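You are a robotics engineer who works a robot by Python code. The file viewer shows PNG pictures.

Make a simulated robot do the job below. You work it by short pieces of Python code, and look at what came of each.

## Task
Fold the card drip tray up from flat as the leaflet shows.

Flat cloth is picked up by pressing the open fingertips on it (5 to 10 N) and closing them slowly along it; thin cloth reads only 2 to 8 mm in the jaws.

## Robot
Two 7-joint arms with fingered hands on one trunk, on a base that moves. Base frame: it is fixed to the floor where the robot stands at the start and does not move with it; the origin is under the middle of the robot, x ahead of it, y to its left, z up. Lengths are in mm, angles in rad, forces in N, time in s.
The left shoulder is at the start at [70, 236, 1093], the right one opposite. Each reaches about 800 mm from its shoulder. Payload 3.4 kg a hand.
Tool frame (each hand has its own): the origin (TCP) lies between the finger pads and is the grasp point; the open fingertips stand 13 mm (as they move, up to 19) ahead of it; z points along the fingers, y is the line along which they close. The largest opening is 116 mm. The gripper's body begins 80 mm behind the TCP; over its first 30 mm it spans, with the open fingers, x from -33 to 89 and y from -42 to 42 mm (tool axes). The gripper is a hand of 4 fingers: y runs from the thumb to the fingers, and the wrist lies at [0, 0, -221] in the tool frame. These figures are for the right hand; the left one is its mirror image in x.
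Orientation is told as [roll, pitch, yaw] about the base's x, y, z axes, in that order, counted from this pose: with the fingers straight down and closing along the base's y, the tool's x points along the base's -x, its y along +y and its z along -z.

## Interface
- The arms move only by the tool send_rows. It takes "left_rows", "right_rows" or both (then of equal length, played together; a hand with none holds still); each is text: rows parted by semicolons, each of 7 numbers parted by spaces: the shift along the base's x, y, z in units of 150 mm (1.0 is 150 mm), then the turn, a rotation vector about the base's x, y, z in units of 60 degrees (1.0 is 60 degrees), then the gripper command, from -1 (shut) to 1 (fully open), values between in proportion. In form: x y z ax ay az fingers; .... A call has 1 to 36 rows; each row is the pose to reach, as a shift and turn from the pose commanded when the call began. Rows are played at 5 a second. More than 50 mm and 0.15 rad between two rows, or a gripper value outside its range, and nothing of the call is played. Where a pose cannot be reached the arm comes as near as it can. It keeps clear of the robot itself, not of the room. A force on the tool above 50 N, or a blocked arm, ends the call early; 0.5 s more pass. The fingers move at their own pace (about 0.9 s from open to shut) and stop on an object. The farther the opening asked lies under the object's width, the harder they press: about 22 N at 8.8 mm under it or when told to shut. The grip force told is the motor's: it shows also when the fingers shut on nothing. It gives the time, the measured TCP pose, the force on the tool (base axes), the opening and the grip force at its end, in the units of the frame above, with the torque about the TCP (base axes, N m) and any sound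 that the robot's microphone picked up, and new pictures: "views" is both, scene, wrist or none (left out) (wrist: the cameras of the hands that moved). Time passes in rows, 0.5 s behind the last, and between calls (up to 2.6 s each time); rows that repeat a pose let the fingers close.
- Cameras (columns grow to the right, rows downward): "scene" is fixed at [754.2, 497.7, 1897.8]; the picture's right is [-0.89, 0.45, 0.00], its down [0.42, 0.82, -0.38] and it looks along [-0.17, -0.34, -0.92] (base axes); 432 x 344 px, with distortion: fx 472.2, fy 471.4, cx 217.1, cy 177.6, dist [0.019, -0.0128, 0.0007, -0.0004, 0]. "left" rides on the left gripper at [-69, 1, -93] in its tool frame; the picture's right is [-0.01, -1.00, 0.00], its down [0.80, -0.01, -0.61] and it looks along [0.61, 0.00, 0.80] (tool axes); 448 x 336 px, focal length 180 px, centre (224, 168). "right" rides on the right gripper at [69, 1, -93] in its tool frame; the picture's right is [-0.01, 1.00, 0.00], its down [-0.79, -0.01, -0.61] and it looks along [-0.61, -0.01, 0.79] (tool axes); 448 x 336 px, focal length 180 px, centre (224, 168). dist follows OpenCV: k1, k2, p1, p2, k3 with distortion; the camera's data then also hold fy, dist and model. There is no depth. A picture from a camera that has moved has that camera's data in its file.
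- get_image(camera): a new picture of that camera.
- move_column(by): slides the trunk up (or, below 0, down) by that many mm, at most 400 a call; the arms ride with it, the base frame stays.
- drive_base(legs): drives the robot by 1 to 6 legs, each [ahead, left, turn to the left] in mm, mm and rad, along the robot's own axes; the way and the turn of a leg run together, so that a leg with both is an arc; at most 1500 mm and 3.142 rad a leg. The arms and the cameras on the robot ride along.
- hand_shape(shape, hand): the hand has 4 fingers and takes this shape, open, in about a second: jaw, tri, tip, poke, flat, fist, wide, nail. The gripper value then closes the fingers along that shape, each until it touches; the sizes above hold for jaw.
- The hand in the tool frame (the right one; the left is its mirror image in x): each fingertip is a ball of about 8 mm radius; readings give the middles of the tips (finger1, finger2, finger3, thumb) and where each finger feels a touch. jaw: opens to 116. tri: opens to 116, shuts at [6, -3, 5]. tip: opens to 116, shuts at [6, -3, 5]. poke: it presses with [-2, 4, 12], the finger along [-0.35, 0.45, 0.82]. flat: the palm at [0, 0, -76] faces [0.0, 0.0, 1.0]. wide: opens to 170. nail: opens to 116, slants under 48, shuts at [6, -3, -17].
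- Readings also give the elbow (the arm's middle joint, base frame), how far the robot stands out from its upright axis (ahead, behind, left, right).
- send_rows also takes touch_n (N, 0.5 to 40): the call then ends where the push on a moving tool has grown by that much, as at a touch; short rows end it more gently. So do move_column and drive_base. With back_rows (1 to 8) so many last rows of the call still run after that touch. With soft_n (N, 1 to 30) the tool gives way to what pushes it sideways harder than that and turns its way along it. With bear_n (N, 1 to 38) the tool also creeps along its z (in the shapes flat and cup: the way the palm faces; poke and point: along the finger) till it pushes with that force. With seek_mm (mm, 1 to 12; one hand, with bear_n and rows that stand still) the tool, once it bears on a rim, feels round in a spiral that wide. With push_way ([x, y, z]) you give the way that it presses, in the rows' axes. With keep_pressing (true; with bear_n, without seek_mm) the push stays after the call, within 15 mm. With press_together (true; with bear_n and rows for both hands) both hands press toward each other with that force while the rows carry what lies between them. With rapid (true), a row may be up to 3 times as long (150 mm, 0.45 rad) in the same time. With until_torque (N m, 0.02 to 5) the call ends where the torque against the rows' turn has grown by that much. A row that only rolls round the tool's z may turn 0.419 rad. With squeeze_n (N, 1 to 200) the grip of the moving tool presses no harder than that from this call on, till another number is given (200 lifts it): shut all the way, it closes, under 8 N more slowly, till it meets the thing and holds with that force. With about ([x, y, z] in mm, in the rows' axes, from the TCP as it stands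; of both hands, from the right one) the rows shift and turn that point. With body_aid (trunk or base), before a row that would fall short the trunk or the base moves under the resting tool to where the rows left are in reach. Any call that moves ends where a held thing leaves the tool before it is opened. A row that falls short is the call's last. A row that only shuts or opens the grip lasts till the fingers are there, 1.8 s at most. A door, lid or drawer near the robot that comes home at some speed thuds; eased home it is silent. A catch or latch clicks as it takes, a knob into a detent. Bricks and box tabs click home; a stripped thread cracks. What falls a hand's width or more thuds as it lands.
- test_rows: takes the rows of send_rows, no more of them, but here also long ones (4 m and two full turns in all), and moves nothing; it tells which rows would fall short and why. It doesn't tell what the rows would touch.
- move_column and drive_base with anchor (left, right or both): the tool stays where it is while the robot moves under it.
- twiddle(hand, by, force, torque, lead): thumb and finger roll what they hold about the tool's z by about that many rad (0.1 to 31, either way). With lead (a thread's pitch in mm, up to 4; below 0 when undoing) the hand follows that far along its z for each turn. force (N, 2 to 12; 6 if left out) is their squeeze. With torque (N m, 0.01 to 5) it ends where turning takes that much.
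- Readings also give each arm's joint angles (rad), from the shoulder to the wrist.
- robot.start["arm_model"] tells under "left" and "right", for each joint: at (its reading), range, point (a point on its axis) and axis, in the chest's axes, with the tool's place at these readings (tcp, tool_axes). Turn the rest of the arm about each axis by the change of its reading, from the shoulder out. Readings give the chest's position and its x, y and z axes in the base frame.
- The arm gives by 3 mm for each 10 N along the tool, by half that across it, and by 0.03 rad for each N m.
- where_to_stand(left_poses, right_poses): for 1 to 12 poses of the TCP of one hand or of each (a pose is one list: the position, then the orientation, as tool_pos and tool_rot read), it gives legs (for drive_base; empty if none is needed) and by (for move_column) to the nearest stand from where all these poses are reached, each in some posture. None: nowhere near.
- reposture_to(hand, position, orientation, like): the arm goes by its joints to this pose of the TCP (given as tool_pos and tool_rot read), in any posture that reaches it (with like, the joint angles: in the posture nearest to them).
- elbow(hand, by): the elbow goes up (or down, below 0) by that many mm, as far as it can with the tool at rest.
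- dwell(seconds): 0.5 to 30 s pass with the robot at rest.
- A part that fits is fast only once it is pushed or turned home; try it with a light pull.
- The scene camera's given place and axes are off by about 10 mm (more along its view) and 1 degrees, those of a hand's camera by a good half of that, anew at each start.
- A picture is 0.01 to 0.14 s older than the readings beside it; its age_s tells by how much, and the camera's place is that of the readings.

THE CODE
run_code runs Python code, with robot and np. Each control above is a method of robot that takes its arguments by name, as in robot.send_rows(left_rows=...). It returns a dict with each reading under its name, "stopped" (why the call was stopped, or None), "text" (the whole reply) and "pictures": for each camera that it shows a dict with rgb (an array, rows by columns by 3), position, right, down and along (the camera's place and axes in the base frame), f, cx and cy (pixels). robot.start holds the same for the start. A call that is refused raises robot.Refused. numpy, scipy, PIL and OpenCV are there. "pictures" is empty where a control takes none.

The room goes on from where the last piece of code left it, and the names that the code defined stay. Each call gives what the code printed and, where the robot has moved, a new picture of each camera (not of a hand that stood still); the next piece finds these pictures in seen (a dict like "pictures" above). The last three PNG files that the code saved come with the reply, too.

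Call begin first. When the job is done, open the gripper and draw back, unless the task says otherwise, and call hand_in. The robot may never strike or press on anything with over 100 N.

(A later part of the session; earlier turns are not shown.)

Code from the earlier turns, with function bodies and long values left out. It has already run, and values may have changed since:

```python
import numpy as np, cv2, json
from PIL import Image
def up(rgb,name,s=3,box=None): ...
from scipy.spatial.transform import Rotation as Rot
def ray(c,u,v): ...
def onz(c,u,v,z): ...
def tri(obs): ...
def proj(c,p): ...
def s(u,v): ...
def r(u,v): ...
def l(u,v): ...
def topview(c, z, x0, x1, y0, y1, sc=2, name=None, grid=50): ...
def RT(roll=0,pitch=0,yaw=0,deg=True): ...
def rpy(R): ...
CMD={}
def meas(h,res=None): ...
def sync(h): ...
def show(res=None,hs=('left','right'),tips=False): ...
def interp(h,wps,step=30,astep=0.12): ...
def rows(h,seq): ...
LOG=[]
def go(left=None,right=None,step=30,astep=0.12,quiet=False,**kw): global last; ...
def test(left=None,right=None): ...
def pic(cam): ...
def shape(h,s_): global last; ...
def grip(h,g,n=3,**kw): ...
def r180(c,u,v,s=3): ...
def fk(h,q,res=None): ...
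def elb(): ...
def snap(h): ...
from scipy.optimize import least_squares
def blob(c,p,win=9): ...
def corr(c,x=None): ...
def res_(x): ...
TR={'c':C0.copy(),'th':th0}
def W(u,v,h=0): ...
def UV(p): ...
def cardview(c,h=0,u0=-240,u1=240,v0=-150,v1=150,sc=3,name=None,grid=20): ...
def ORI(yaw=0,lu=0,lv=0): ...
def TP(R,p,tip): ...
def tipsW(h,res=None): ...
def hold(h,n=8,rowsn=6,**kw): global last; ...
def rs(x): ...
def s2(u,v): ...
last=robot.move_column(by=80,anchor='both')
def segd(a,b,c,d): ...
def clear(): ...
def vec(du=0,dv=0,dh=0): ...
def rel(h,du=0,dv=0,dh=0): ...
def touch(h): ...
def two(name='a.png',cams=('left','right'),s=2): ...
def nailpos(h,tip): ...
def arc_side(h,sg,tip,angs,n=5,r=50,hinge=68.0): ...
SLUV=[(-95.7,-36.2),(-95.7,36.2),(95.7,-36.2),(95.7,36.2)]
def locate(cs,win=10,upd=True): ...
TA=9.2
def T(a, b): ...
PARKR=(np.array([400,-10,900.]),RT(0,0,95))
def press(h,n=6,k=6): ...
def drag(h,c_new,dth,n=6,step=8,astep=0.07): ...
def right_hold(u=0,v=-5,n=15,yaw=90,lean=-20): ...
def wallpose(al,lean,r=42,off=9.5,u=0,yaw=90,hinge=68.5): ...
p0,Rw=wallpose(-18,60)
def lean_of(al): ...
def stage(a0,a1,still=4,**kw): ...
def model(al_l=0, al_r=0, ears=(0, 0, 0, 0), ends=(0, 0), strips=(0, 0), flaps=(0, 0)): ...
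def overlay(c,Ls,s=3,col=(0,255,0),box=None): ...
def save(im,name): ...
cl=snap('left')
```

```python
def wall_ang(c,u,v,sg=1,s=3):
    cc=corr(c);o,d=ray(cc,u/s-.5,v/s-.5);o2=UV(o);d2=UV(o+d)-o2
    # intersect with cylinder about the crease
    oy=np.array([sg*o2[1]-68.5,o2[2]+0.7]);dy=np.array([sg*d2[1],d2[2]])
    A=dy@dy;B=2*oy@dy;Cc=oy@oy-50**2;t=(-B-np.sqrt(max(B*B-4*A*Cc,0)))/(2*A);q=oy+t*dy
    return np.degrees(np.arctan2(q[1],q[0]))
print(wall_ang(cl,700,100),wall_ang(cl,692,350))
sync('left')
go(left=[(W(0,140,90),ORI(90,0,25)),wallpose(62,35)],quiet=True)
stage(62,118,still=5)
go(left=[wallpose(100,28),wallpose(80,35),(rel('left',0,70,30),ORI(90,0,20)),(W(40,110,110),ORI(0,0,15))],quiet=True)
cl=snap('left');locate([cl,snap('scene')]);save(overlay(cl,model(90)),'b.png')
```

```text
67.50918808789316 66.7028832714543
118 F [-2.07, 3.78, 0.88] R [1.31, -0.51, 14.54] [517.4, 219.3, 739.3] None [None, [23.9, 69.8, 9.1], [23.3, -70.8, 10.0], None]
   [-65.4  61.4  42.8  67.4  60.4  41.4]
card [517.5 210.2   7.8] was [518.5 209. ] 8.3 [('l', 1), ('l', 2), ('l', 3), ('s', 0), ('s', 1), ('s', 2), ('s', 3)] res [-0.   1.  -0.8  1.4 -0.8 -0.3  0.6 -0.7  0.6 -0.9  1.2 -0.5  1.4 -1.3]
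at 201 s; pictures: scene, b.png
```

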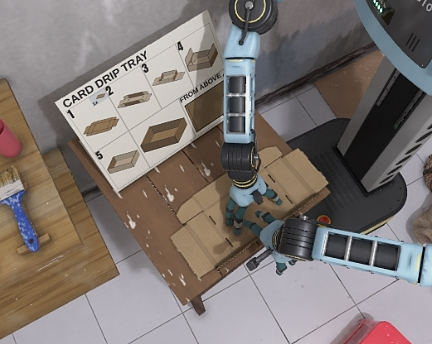

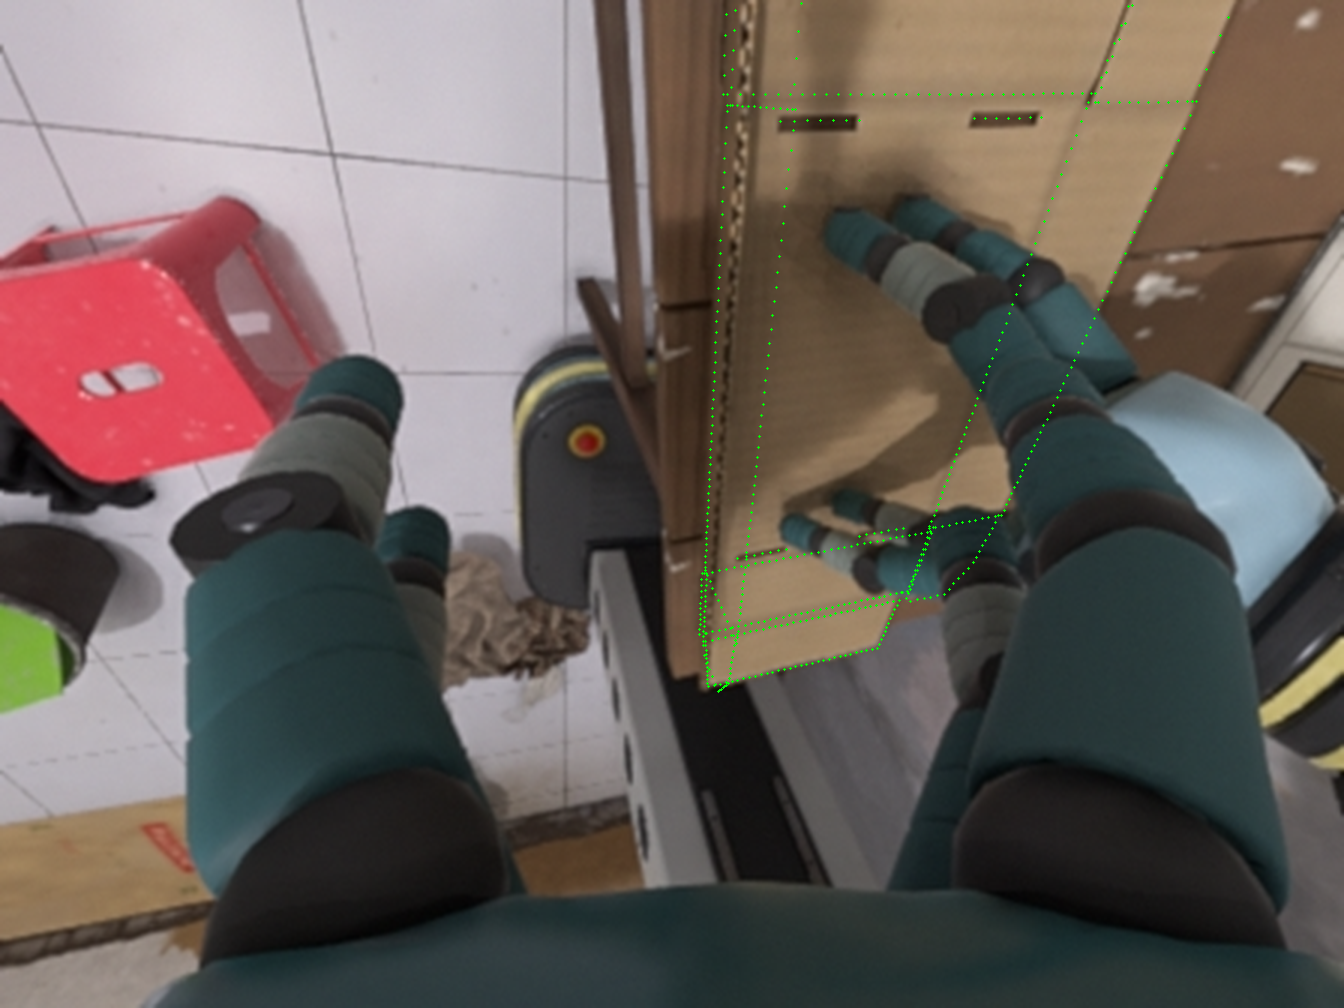

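```python
print(wall_ang(cl,743,100),wall_ang(cl,729,350))
sync('right');go(right=[(rel('right',0,0,12),None)],quiet=True);sync('right')
Rh=ORI(90,0,-20);ph=TP(Rh,W(0,-25,6),[19,0,5]);go(right=[(ph+[0,0,8],Rh),(ph+[0,0,2],Rh)],quiet=True);hold('right',15,8)
sync('left')
go(left=[(W(0,140,90),ORI(90,0,25)),wallpose(70,35)],quiet=True)
stage(70,135,still=5)
go(left=[wallpose(115,24),wallpose(100,28),wallpose(80,35),(rel('left',0,80,30),ORI(90,0,20)),(W(40,95,110),ORI(0,0,15))],quiet=True)
cl=snap('left');locate([cl,snap('scene')]);save(overlay(cl,model(90)),'b.png')
```

```text
75.53717826970654 76.08118587300838
t 204.5 stopped: None []
  right [520.4, 200.8, 738.6] [  0.  -19.7  97.7] F [-0.1, 0.2, 13.2] gap 115.4 grip 0.0 q [1.09, 0.02, -1.91, 0.95, -1.52, 0.76, 0.76]
[[-65.6 -25.7   6.8]
 [-65.1   9.3  19.9]
 [ 67.5   9.6  19.3]
 [ 67.3 -24.8   7.1]]
135 F [-0.87, 5.28, 1.47] R [-0.13, -1.5, 15.94] [520.2, 200.8, 738.8] None [None, [22.4, 67.6, 11.0], [22.7, -72.0, 10.6], None]
   [-63.4  46.7  37.9  69.7  47.8  37.6]
card [520.4 209.3   7.9] was [517.5 210.2] 7.8 [('l', 0), ('l', 1), ('l', 2), ('s', 0), ('s', 1), ('s', 2), ('s', 3)] res [ 9.8 -6.8 11.2 11.4 -2.5 -0.3 -0.9 -0.3 -0.8  0.2 -0.3 -0.4 -0.7  5.2]
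at 217 s; pictures: scene, right, left, b.png
```

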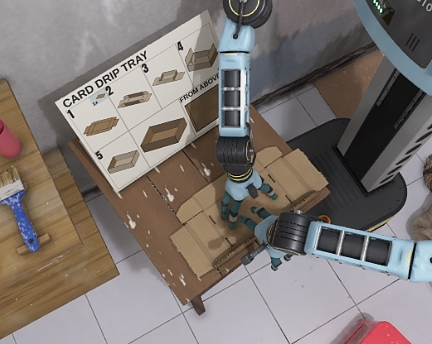

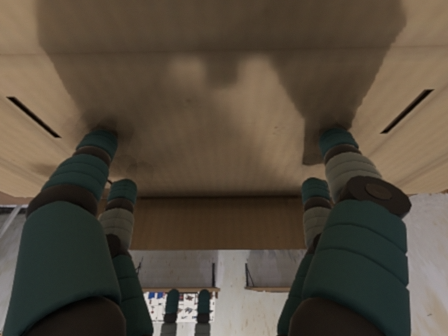

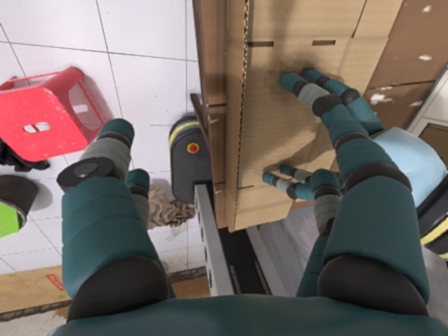

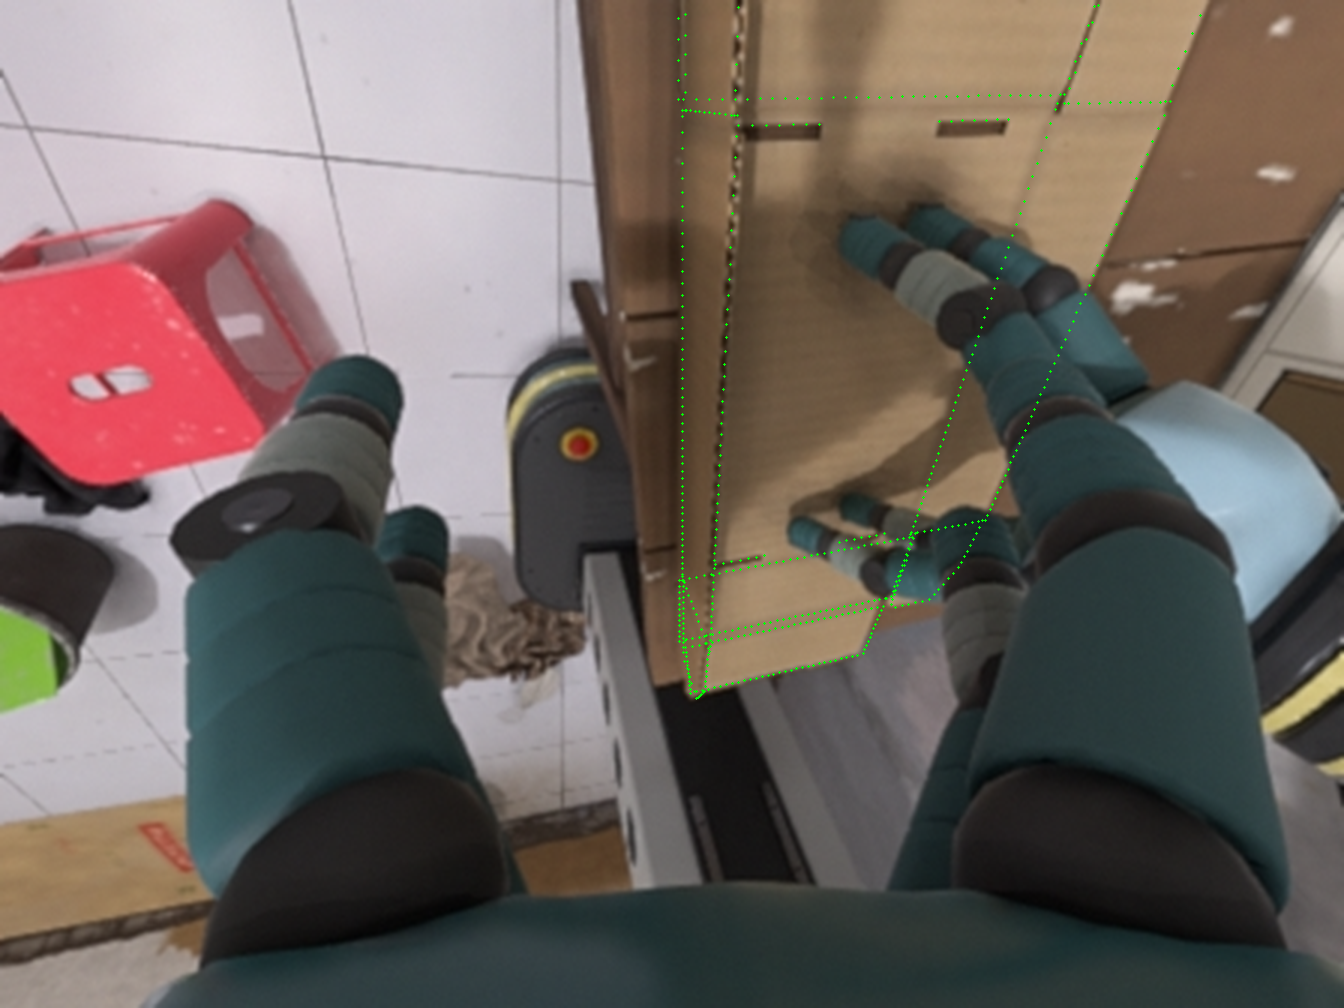

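```python
TR['c']=np.array([518.5,209.5,721.]);TR['th']=7.9
last=robot.dwell(seconds=20)
cl2=snap('left')
save(np.hstack([overlay(cl,model(90),box=(180,0,380,250)),overlay(cl2,model(90),box=(180,0,380,250))]),'a.png')
def locate(cs,win=10,upd=True,thr=4):
    ob=[]
    for c in cs:
        cc=corr(c)
        for j,(u,v) in enumerate(SLUV):
            b=blob(cc,W(u,v,0.5),win if c['cam']!='scene' else min(win,5))
            if b: ob.append((cc,j,onz(cc,*b,721.5)))
    old=dict(c=TR['c'].copy(),th=TR['th'])
    def rs(x):
        TR['c']=np.array([x[0],x[1],721.]);TR['th']=x[2]
        o=[]
        for cc,j,b in ob: o+=list((b-W(*SLUV[j],0.5))[:2]*(0.5 if cc['cam']=='scene' else 1))
        return np.array(o+[(x[0]-old['c'][0])*.02,(x[1]-old['c'][1])*.02,(x[2]-old['th'])*.05])
    while True:
        f=least_squares(rs,[old['c'][0],old['c'][1],old['th']],loss='soft_l1');rs(f.x)
        e=np.linalg.norm(f.fun[:-3].reshape(-1,2),axis=1)
        if len(ob)>2 and e.max()>thr*0.6: ob.pop(int(e.argmax()))
        else: break
    print('card',f.x,'was',old['c'][:2],'%.1f'%old['th'],[(cc['cam'][0],j) for cc,j,b in ob],'res',e)
    if not upd: TR.update(old)
sync('right');sync('left')
go(right=[(rel('right',0,-5,70),None),(W(-20,-60,150),ORI(90)),PARKR],quiet=True);clear()
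go(left=[(W(0,60,130),ORI(45)),(W(0,0,90),ORI(90))],quiet=True)
locate([snap('left'),snap('scene')])
go(left=[(W(0,0,16),ORI(90))],quiet=True);press('left',7,8)
drag('left',T(-15,80),TA-180-TR['th'],n=7)
TR['th']+=180
go(left=[(rel('left',0,0,10),None),(W(0,-10,100),None)],quiet=True)
locate([snap('left'),snap('scene')],win=16);print(T(-15,80))
save(overlay(snap('left'),model(0,90)),'b.png')
```

```text
right arm axis to leaflet top: 192
card [519.3 207.    8.1] was [518.5 209.5] 7.9 [('l', 0), ('l', 1), ('l', 2), ('l', 3), ('s', 2), ('s', 3)] res [0.3 0.4 0.4 0.5 0.6 1. ]
press [0.1, 2.0, 6.7] [6.9 6.6 5.7 5.8]
t 257.8 stopped: None []
  left [519.2, 216.9, 732.6] [ -0.1   0.1 -80.5] F [-0.6, -0.1, 6.2] gap 115.9 grip 0.2 q [1.14, 0.32, -1.95, 1.27, -1.87, 0.98, -1.86]
predicted {'c': array([517. , 215.9, 721. ]), 'th': np.float64(-170.15399709273828)}
card [517.  215.9   9.8] was [517.  215.9] 9.8 [] res []
[516.7 215.6 721. ]
at 259 s; pictures: scene, right, left, a.png, b.png
```

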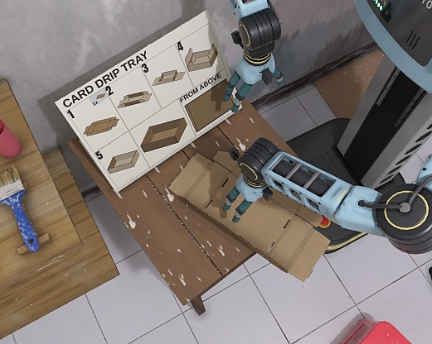

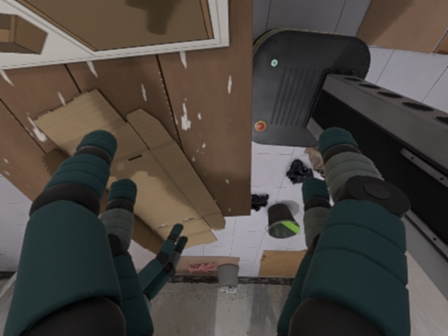

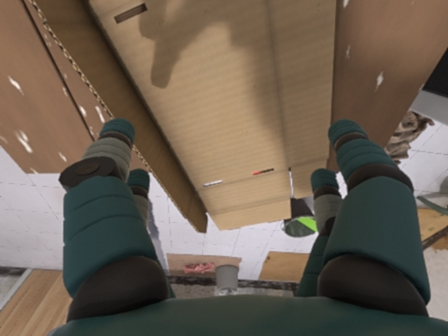

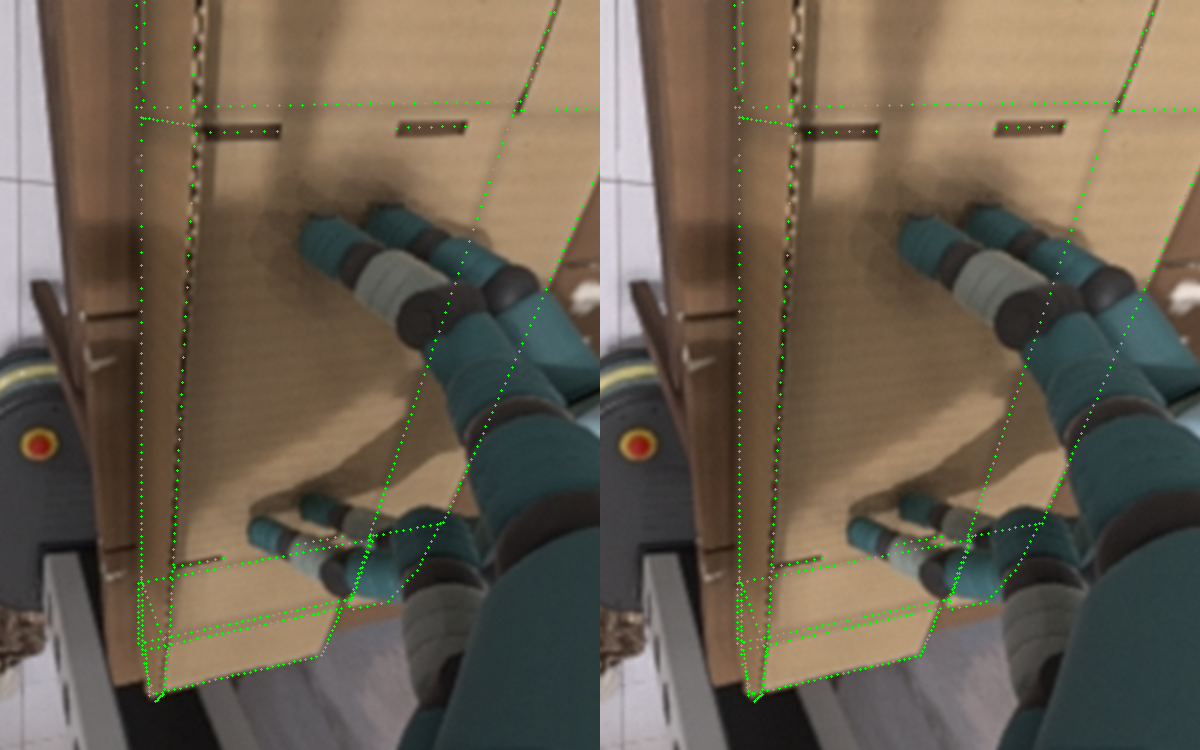

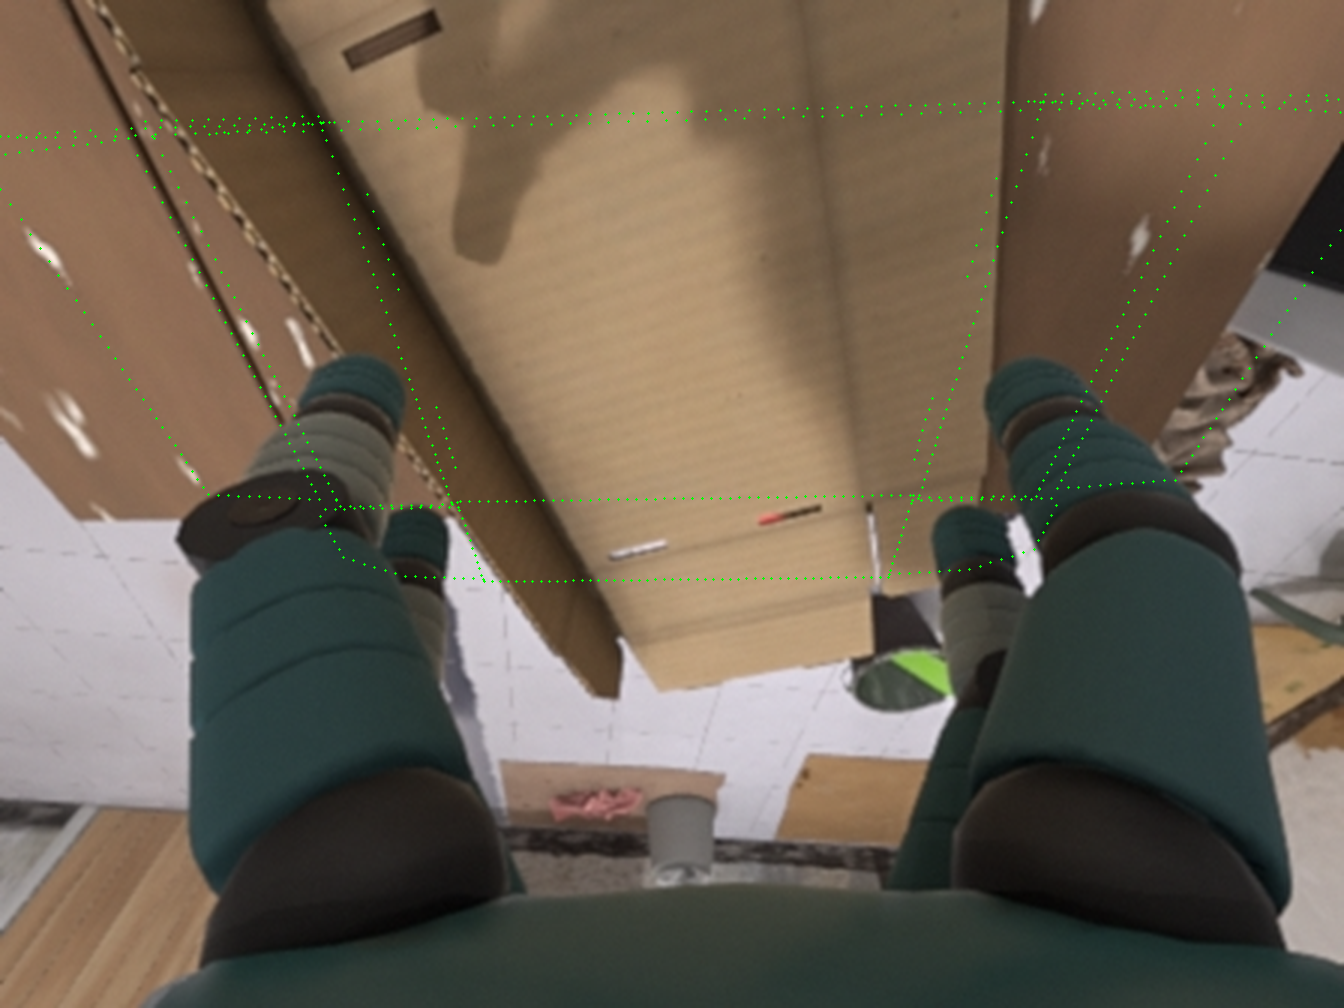

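```python
cl=snap('left');cc=corr(cl)
def px(c,u,v,s=3): return (corr(c),u/s-.5,v/s-.5)
A=[onz(*px(cl,*q),721.5) for q in((392,40),(638,550),(790,515))];print(A)
d=A[0]-A[1];th=np.degrees(np.arctan2(d[1],d[0]));print(th,np.linalg.norm(d))
TR['th']=th;TR['c']=np.zeros(3);TR['c']=A[0]-W(95.7,36.2,0);TR['c'][2]=721;print(TR)
locate([cl,snap('scene')])
save(overlay(cl,model(90,0)),'a.png');save(overlay(snap('scene'),model(90,0),s=4,box=(130,100,360,320)),'b.png')
print(LOG[-3]);print(LOG[-2])
```

```text
[array([606. , 144.3, 721.5]), array([521.5, 316.3, 721.5]), array([456.7, 284.9, 721.5])]
-63.84903226379578 191.7011494346547
{'c': array([531.3, 214.2, 721. ]), 'th': np.float64(-63.84903226379578)}
card [528.9 213.8 -62.4] was [531.3 214.2] -63.8 [('l', 0), ('s', 1), ('s', 2), ('s', 3)] res [1.1 0.8 0.8 1.4]
time_s: 255.3
left_tool_pos: [519.9, 215.8, 732.8]
left_tool_rot: [0.0, 0.002, -0.779]
left_contact_force: [-0.6, 0.0, 6.7]
left_wrist_torque: [0.04, -0.04, 0.2]
left_finger_gap: 115.4
left_grip_force: 0.0
left_shape: jaw
left_fingertips: [[-18.9, 65.3, 3.8], [18.9, 66.1, 5.5], [19.2, -64.5, 4.1], [-18.0, -66.5, 4.8]]
left_touch: [[-19.1, 65.6, 11.2], [19.6, 65.4, 10.9], [18.7, -65.9, 10.8], [-18.6, -67.1, 11.1]]
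left_joint angles: [1.105, 0.333, -1.897, 1.265, -1.906, 1.007, -1.243]
left_elbow: [381.3, 428.3, 1125.3]
right_tool_pos: [398.1, -14.1, 896.2]
right_tool_rot: [-0.001, -0.007, 1.659]
right_contact_force: [0.1, 0.8, -0.2]
right_wrist_torque: [0.0, 0.03, -0.01]
right_finger_gap: 115.9
right_grip_force: 0.0
right_shape: jaw
right_fingertips: [[19.7, 66.3, 4.4], [-18.6, 66.7, 4.2], [-18.8, -65.9, 4.9], [18.2, -66.2, 4.7]]
right_joint angles: [1.672, 0.778, -2.171, 2.26, -1.871, 1.115, 1.44]
right_elbow: [353.7, -279.5, 1258.1]
left joints allow a turn about the tool's z of: [1.745, -4.712]
trunk travel left (down, up): [-761.0, 179.0]
robot x, y, heading: [72.0, 128.7, 0.0]
stands out: [520.0, 263.0, 374.0, 485.0]
chest position: [77.9, 129.4, 1252.5]
chest axes: [[1.0, -0.002, -0.0019], [0.002, 1.0, 0.0007], [0.0019, -0.0007, 1.0]]
time_s: 257.8
left_tool_pos: [519.2, 216.9, 732.6]
left_tool_rot: [-0.001, 0.002, -1.405]
left_contact_force: [-0.6, -0.1, 6.2]
left_wrist_torque: [0.0, -0.03, 0.28]
left_finger_gap: 115.9
left_grip_force: 0.2
left_shape: jaw
left_fingertips: [[-19.2, 65.7, 4.7], [19.4, 64.1, 5.9], [18.8, -65.6, 4.8], [-19.2, -65.9, 5.0]]
left_touch: [[-19.4, 66.4, 10.7], [19.9, 67.7, 11.4], [19.5, -65.9, 11.0], [-20.1, -66.3, 10.9]]
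left_joint angles: [1.14, 0.323, -1.953, 1.267, -1.868, 0.977, -1.857]
left_elbow: [386.6, 425.7, 1131.0]
right_tool_pos: [398.3, -13.9, 896.2]
right_tool_rot: [-0.001, -0.007, 1.659]
right_contact_force: [-0.5, 0.2, -0.1]
right_wrist_torque: [0.0, 0.0, -0.02]
right_finger_gap: 115.9
right_grip_force: 0.0
right_shape: jaw
right_fingertips: [[19.7, 66.3, 4.4], [-18.6, 66.7, 4.2], [-18.8, -65.9, 4.9], [18.2, -66.2, 4.7]]
right_joint angles: [1.672, 0.778, -2.171, 2.258, -1.871, 1.115, 1.438]
right_elbow: [353.7, -279.5, 1258.1]
left joints allow a turn about the tool's z of: [1.047, -5.411]
trunk travel left (down, up): [-761.0, 179.0]
robot x, y, heading: [71.9, 128.7, 0.0]
stands out: [523.0, 263.0, 372.0, 485.0]
chest position: [78.0, 129.7, 1252.5]
chest axes: [[1.0, -0.0019, -0.0019], [0.0019, 1.0, 0.0005], [0.0019, -0.0005, 1.0]]
at 259 s; pictures: a.png, b.png
```

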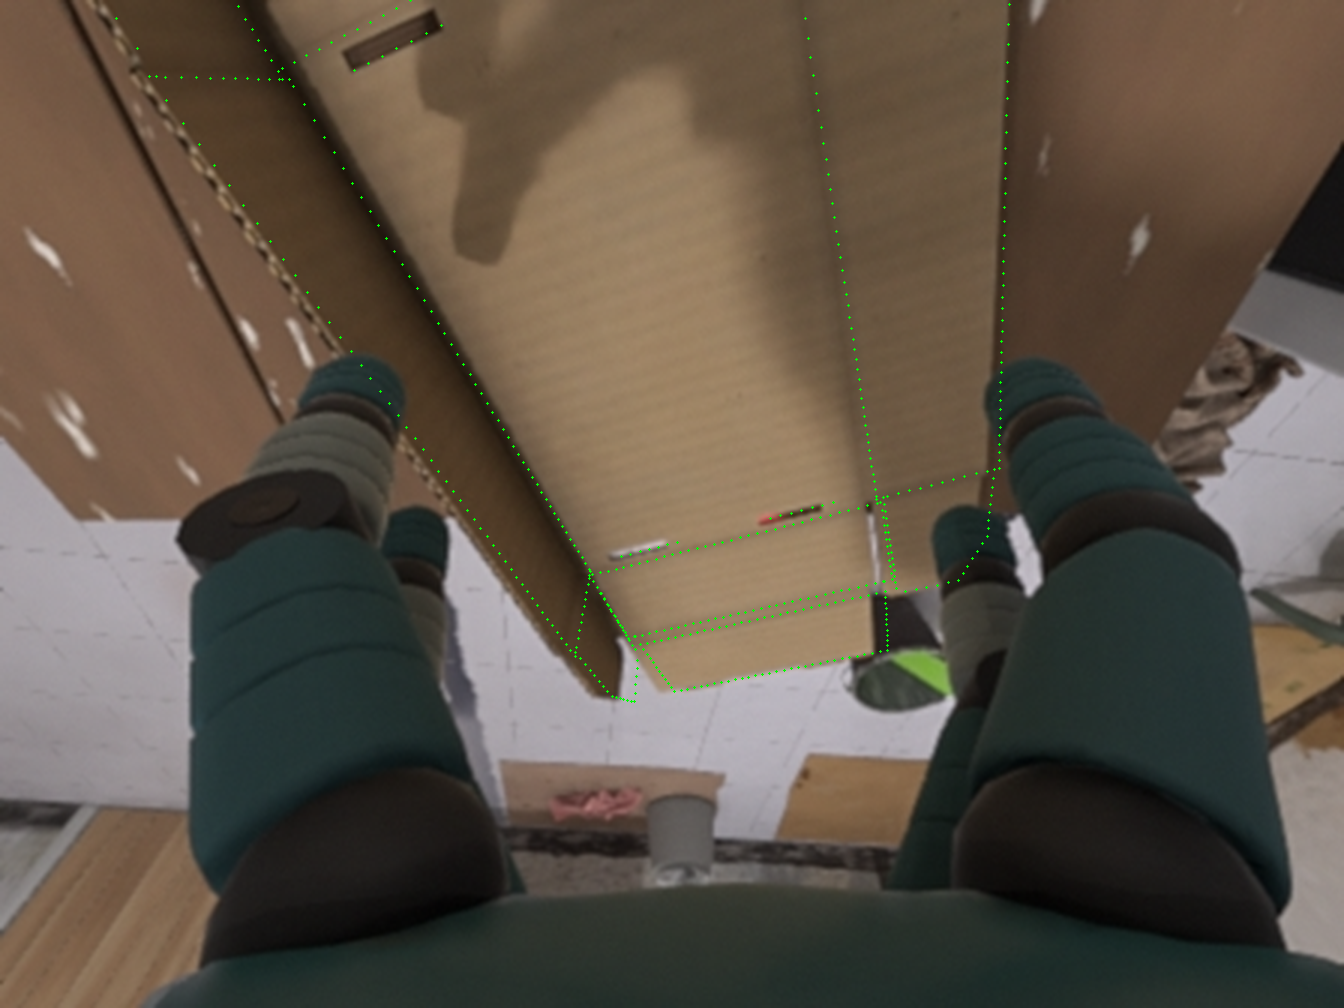

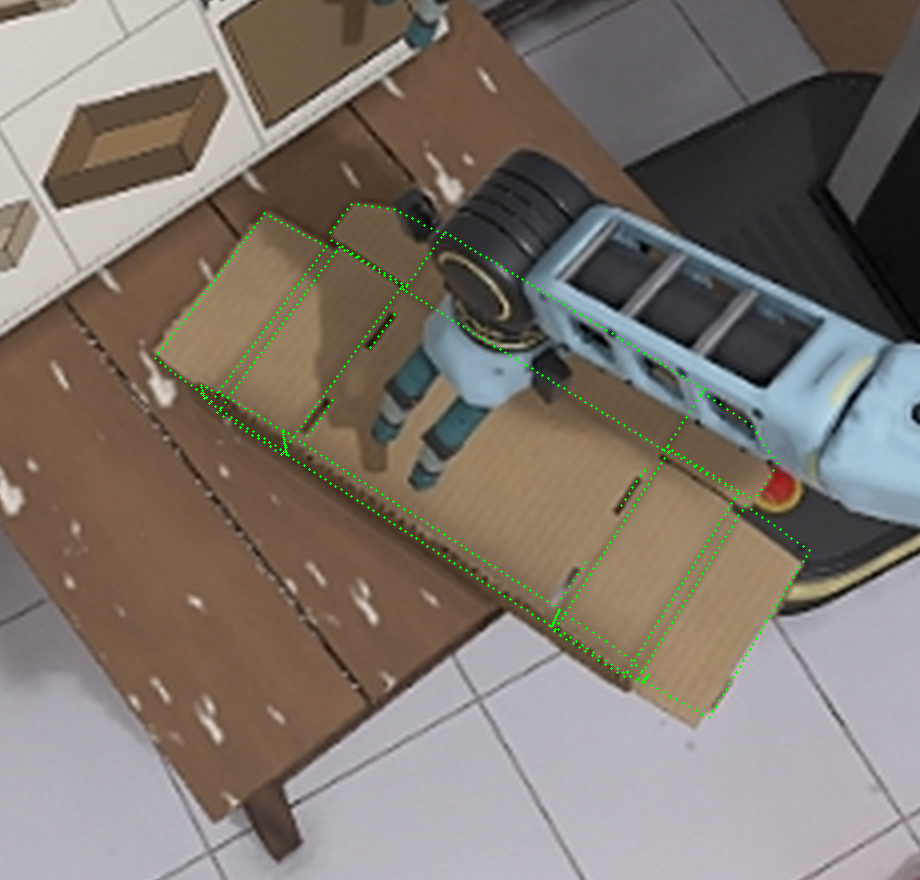

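```python
TR['c']=np.array([531.3,214.2,721.]);TR['th']=-63.8
def gfor(gap): return gap/58.-1
def carry(h,c_new,dth,lift=3,step=12,astep=0.08):
    sync(h);p,R=CMD[h];c=TR['c'].copy();c_new=np.array([c_new[0],c_new[1],c[2]])
    N=int(max(np.linalg.norm(c_new-c)/step,abs(np.radians(dth))/astep,3))+1
    wp=[(p+[0,0,lift],R)]
    for i in range(1,N+1):
        t=i/N;Rz=Rot.from_euler('z',dth*t,degrees=True).as_matrix()
        wp.append((c+(c_new-c)*t+Rz@(p-c)+[0,0,lift],Rz@R))
    wp.append((wp[-1][0]-[0,0,lift],wp[-1][1]))
    go(**{h:wp})
    p2,R2=meas(h);d=Rot.from_matrix(R2@R.T).as_euler('xyz',degrees=True)[2]
    d+=360*round((dth-d)/360)
    Rz=Rot.from_euler('z',d,degrees=True).as_matrix()
    cn=p2+Rz@(c-p);TR['c']=np.array([cn[0],cn[1],721.]);TR['th']+=d;print('predicted',TR)
sync('left')
go(left=[(W(0,30,120),ORI(90),gfor(45)),(W(0,68.5,100),ORI(180))],quiet=True);sync('left')
cl=snap('left');save(overlay(cl,model(90,0)),'a.png')
go(left=[(W(0,68.5,37),ORI(180))],step=15)
go(left=[(None,None,-1,5),(None,None,-1,3)],squeeze_n=12);touch('left');print(tipsW('left'))
```

```text
t 267.0 stopped: None []
  left [594.6, 243.5, 759.9] [ -0.1  -0.1 116.5] F [0.0, 0.8, -0.4] gap 44.2 grip 0.1 q [1.05, 0.29, -1.63, 0.99, -1.9, 1.13, 1.25]
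t 271.0 stopped: None []
  left [594.5, 243.5, 759.9] [ -0.2  -0.1 116.4] F [0.9, -0.7, 0.1] gap 0.2 grip 11.6 q [1.05, 0.29, -1.63, 0.99, -1.9, 1.13, 1.25]
touch [[-18.7, 1.9, 5.0], [19.3, 1.7, 3.6], [18.4, -1.7, 3.5], [-19.0, -1.2, 4.3]] mean [0.12, -0.1, 0.13]
[[-17.2  62.4  34.8]
 [ 20.9  62.7  34.4]
 [ 20.6  76.5  35.1]
 [-16.9  77.   34.3]]
at 271 s; pictures: scene, left, a.png
```

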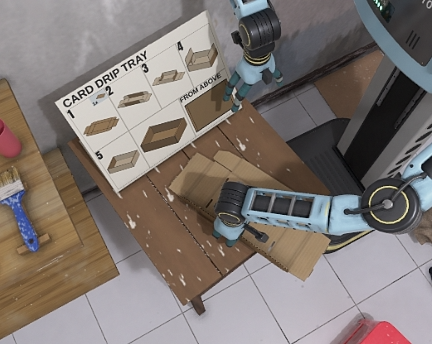

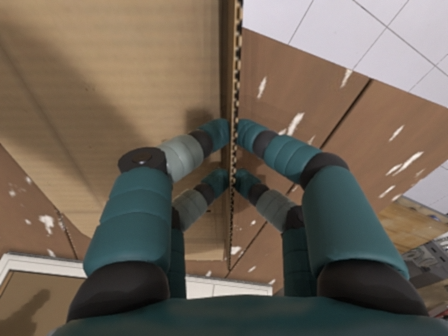

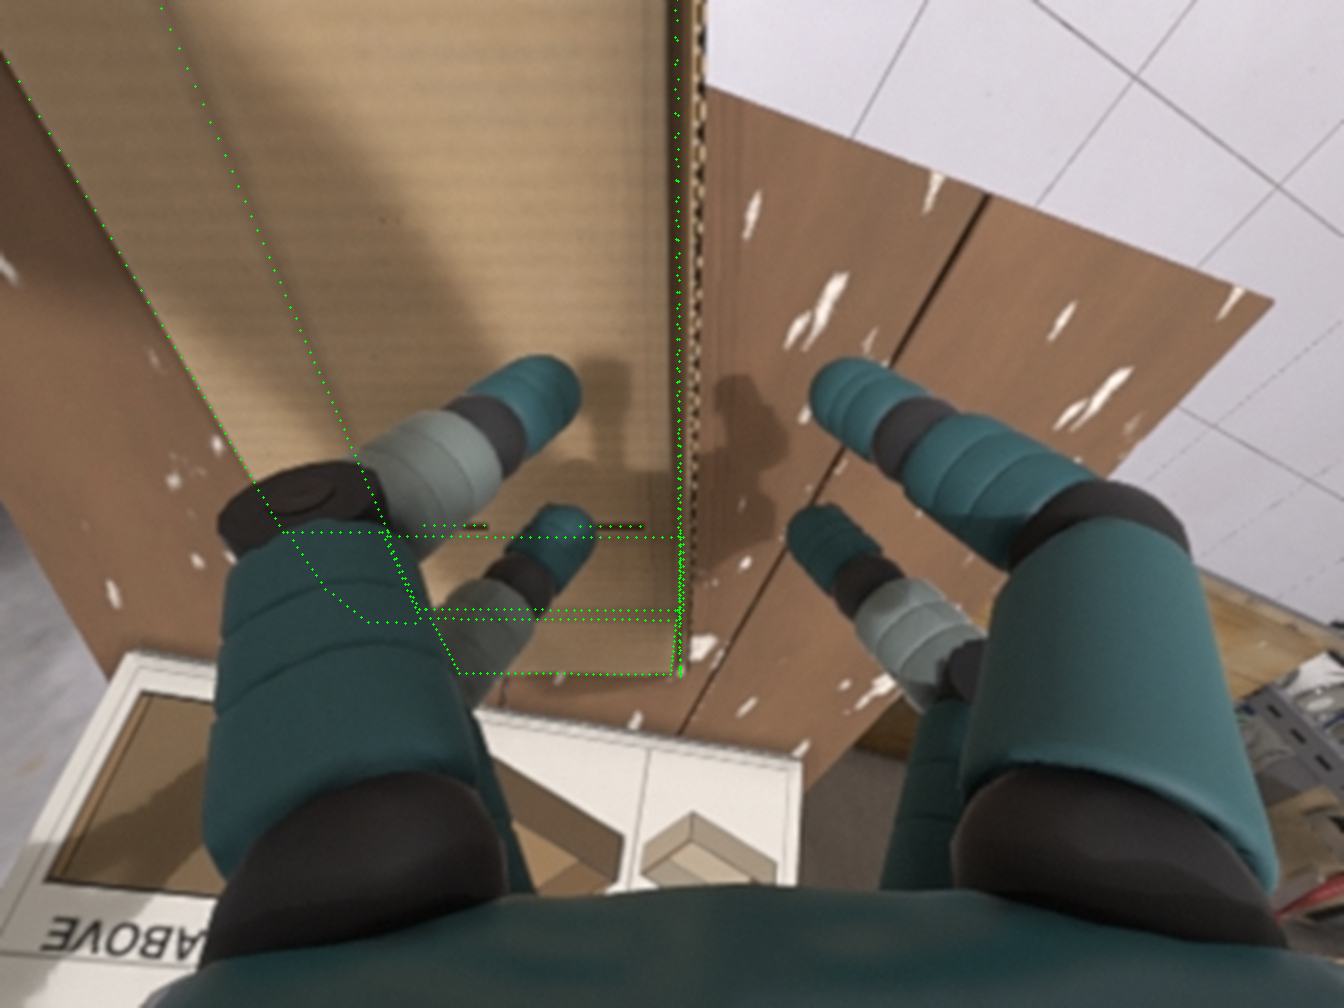

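```python
carry('left',T(-15,82),TA-180-TR['th']);TR['th']+=180
go(left=[(None,None,gfor(40),4),(rel('left',0,0,50),None),(W(0,0,120),ORI(45)),(W(0,20,110),ORI(90),1)],quiet=True);sync('left')
cl=snap('left');locate([cl,snap('scene')],win=12);print(T(-15,82))
save(overlay(cl,model(0,90)),'b.png')
```

```text
t 276.8 stopped: None []
  left [526.2, 144.1, 758.3] [0.  0.1 9.4] F [-0.4, 0.1, 0.7] gap 0.2 grip 11.7 q [1.1, 0.15, -1.82, 1.16, -1.9, 1.11, -0.26]
predicted {'c': array([516.7, 213.1, 721. ]), 'th': np.float64(-170.82867701891945)}
card [516.2 214.8   9.6] was [516.7 213.1] 9.2 [('l', 0), ('l', 1), ('l', 2), ('l', 3), ('s', 2), ('s', 3)] res [0.2 0.3 1.1 0.6 0.2 0.6]
[517.  213.7 721. ]
at 283 s; pictures: scene, left, b.png
```

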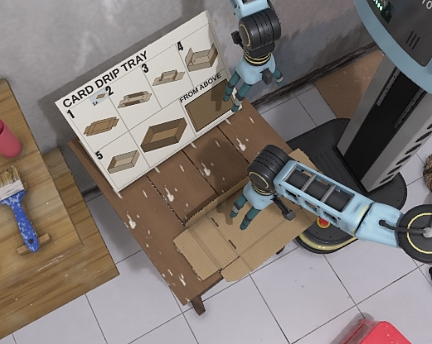

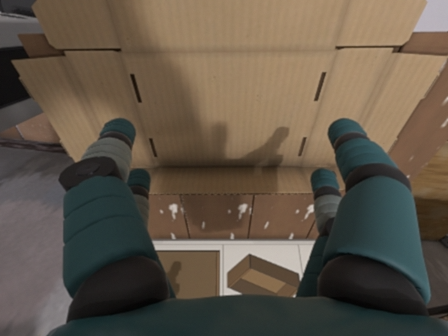

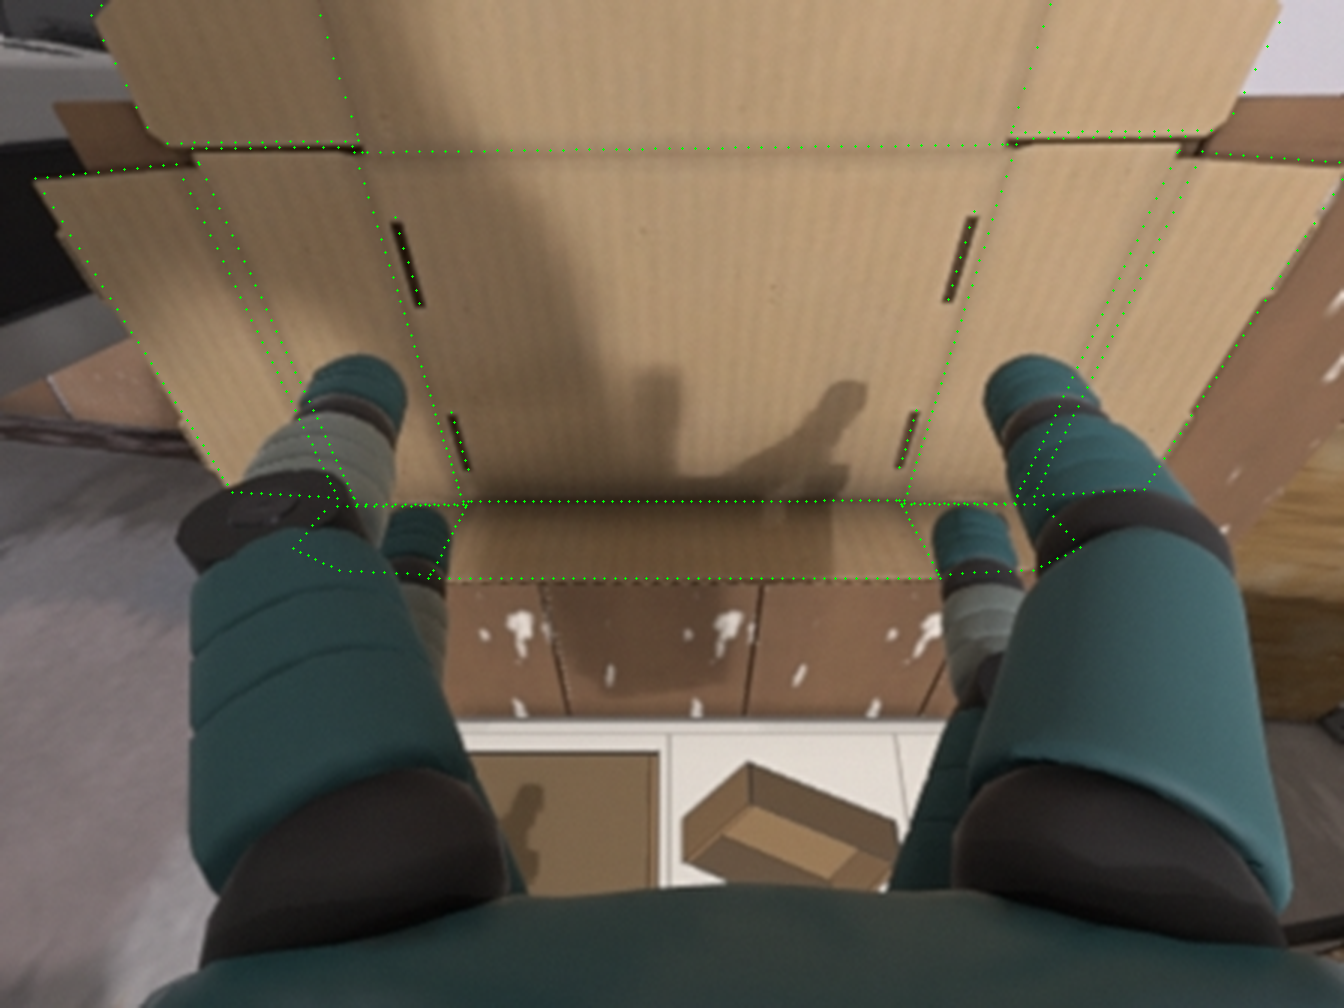

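```python
p0,Rw=wallpose(-22,52)
go(left=[(W(0,200,100),ORI(90,0,30)),(p0+vec(-10,35,5),Rw)]);sync('left')
sync('right');right_hold(v=-16,n=22)
go(left=[(p0,Rw)],step=10);print(tipsW('left'));sync('left')
def lean_of(al): return np.interp(al,[-22,0,45,90,135,160],[52,55,48,32,18,10])
for a0,a1 in((-20,30),(30,90),(90,138)): stage(a0,a1)
go(left=[wallpose(115,24),wallpose(100,28),wallpose(80,35),(rel('left',0,80,30),ORI(90,0,20)),(W(40,95,110),ORI(0,0,15))],quiet=True)
cl=snap('left');locate([cl,snap('scene'),snap('right')]);save(overlay(cl,model(90,90)),'b.png')
```

```text
t 285.5 stopped: None []
  left [481.3, 366.7, 689.3] [ 0.1 52.  99.4] F [-0.4, 0.1, 0.3] gap 115.6 grip 0.1 q [0.47, 0.74, -1.23, 0.84, -0.64, 0.93, -0.65]
t 290.3 stopped: None []
  right [519.0, 216.5, 737.8] [  0.1 -19.3  99.6] F [-0.4, 0.4, 22.2] gap 115.3 grip 0.0 q [1.04, -0.06, -1.88, 0.82, -1.51, 0.79, 0.67]
[[-64.  -15.5   5.6]
 [-63.7  20.1  19. ]
 [ 68.9  20.6  18.3]
 [ 69.4 -15.5   6.8]]
right arm axis to leaflet top: 197
t 291.7 stopped: None []
  left [494.7, 331.4, 684.7] [-0.1 52.1 99.9] F [-0.6, 1.4, 0.6] gap 115.6 grip 0.1 q [0.51, 0.65, -1.27, 0.79, -0.65, 0.88, -0.62]
[[-67.6 125.5 -54.1]
 [-67.5 102.8 -25.2]
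 [ 64.2 103.1 -24.2]
 [ 64.5 126.2 -54.1]]
30 F [-0.3, 1.08, -5.53] R [-2.54, -0.53, 21.17] [518.9, 216.5, 737.9] None [None, [25.5, 63.7, -5.3], [24.6, -63.9, -5.1], None]
   [-66.1 109.7  11.3  66.2 107.6  10.5]
90 F [-0.76, 4.37, -2.36] R [-2.0, -0.92, 21.88] [518.8, 216.3, 737.8] None [None, [23.3, 70.2, 8.3], [24.1, -70.6, 8.9], None]
   [-66.3  80.2  41.1  68.   80.7  42.7]
138 F [-0.65, 5.34, 2.25] R [-0.63, -1.34, 21.43] [519.1, 216.2, 737.8] None [None, [24.1, 71.4, 9.5], [23.2, -72.7, 10.3], None]
   [-65.4  45.   36.3  67.   45.3  35.9]
card [515.1 214.8   8.7] was [516.2 214.8] 9.6 [('l', 1), ('l', 2), ('s', 0), ('s', 1), ('s', 2), ('s', 3)] res [0.8 0.6 0.6 0.5 1.1 0.9]
at 307 s; pictures: scene, right, left, b.png
```

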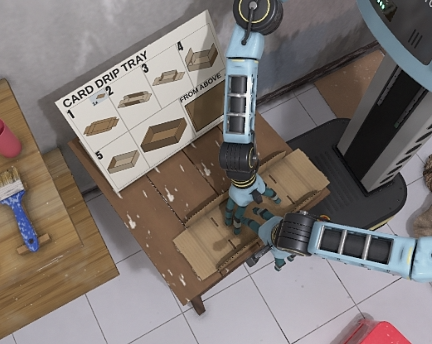

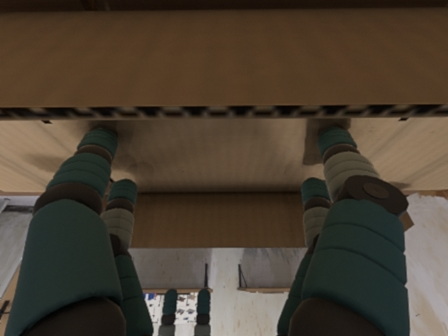

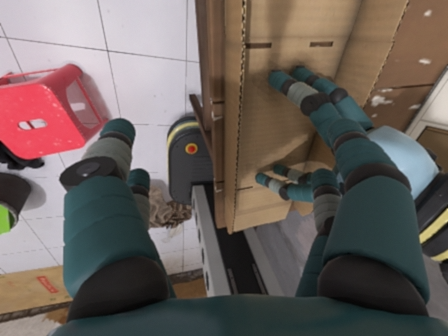

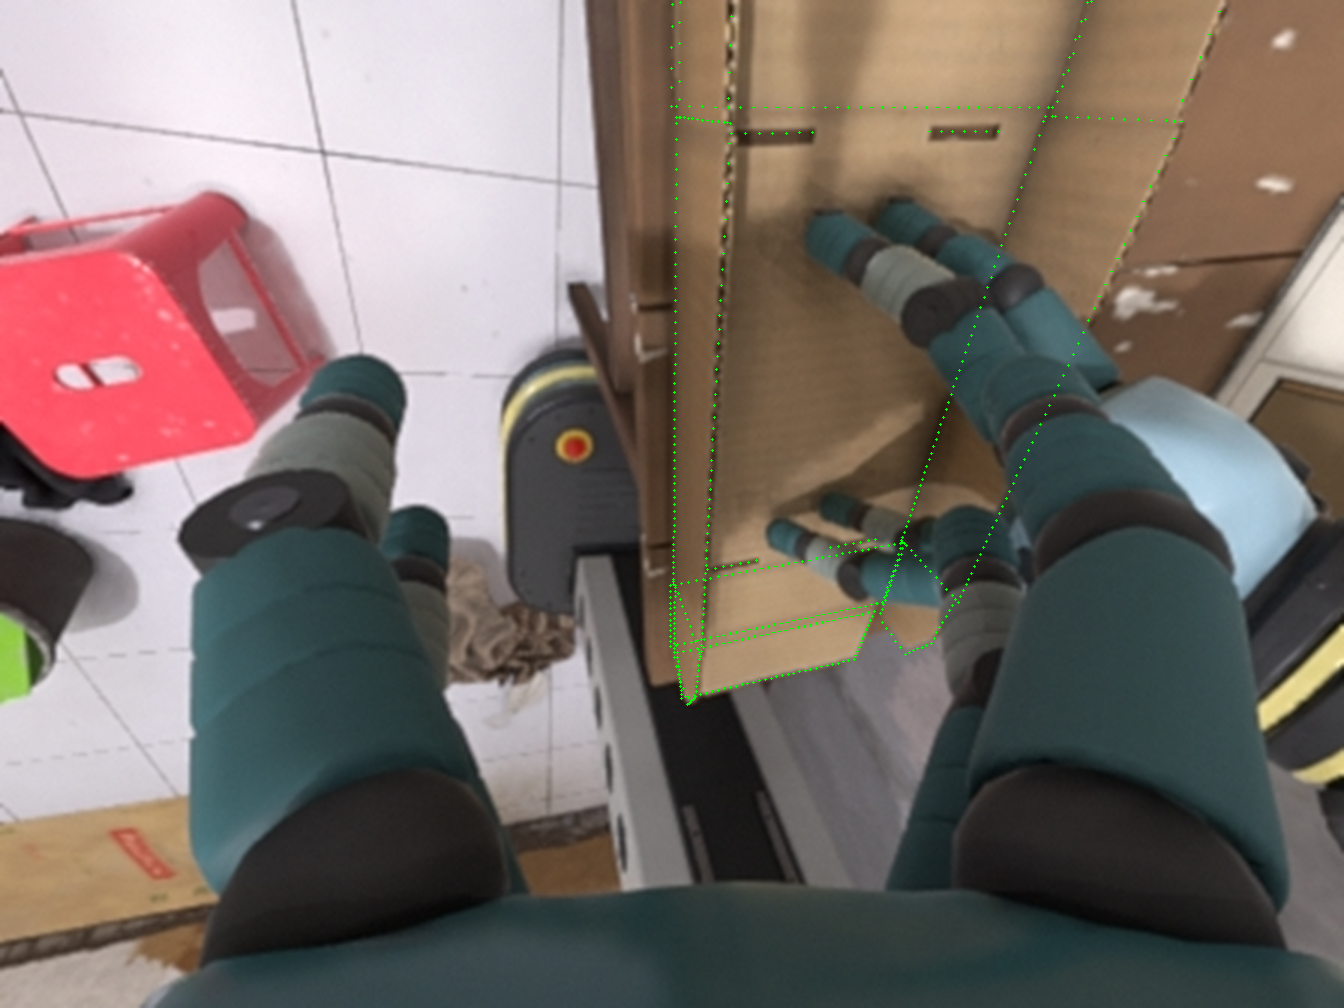

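```python
sync('right');sync('left')
go(right=[(rel('right',0,0,80),None),(W(-20,-60,160),ORI(90)),PARKR],quiet=True);clear()
go(left=[(W(50,0,110),ORI(0))],quiet=True);cA=snap('left')
go(left=[(W(0,0,110),ORI(90)),(W(-50,0,110),ORI(180))],quiet=True);cB=snap('left')
locate([cA,cB])
save(overlay(cA,model(90,90)),'a.png');save(overlay(cB,model(90,90)),'b.png')
cardview(corr(cA),h=49.3,name='c.png',v0=-100,v1=100,u0=-180,u1=180,sc=4,grid=10)
```

```text
right arm axis to leaflet top: 193
card [515.7 212.9   9.4] was [515.1 214.8] 8.7 [('l', 0), ('l', 1), ('l', 2), ('l', 3), ('l', 0), ('l', 1), ('l', 2), ('l', 3)] res [1.5 1.5 1.2 0.8 0.7 0.9 1.2 1.5]
at 319 s; pictures: scene, right, left, a.png, b.png, c.png
```

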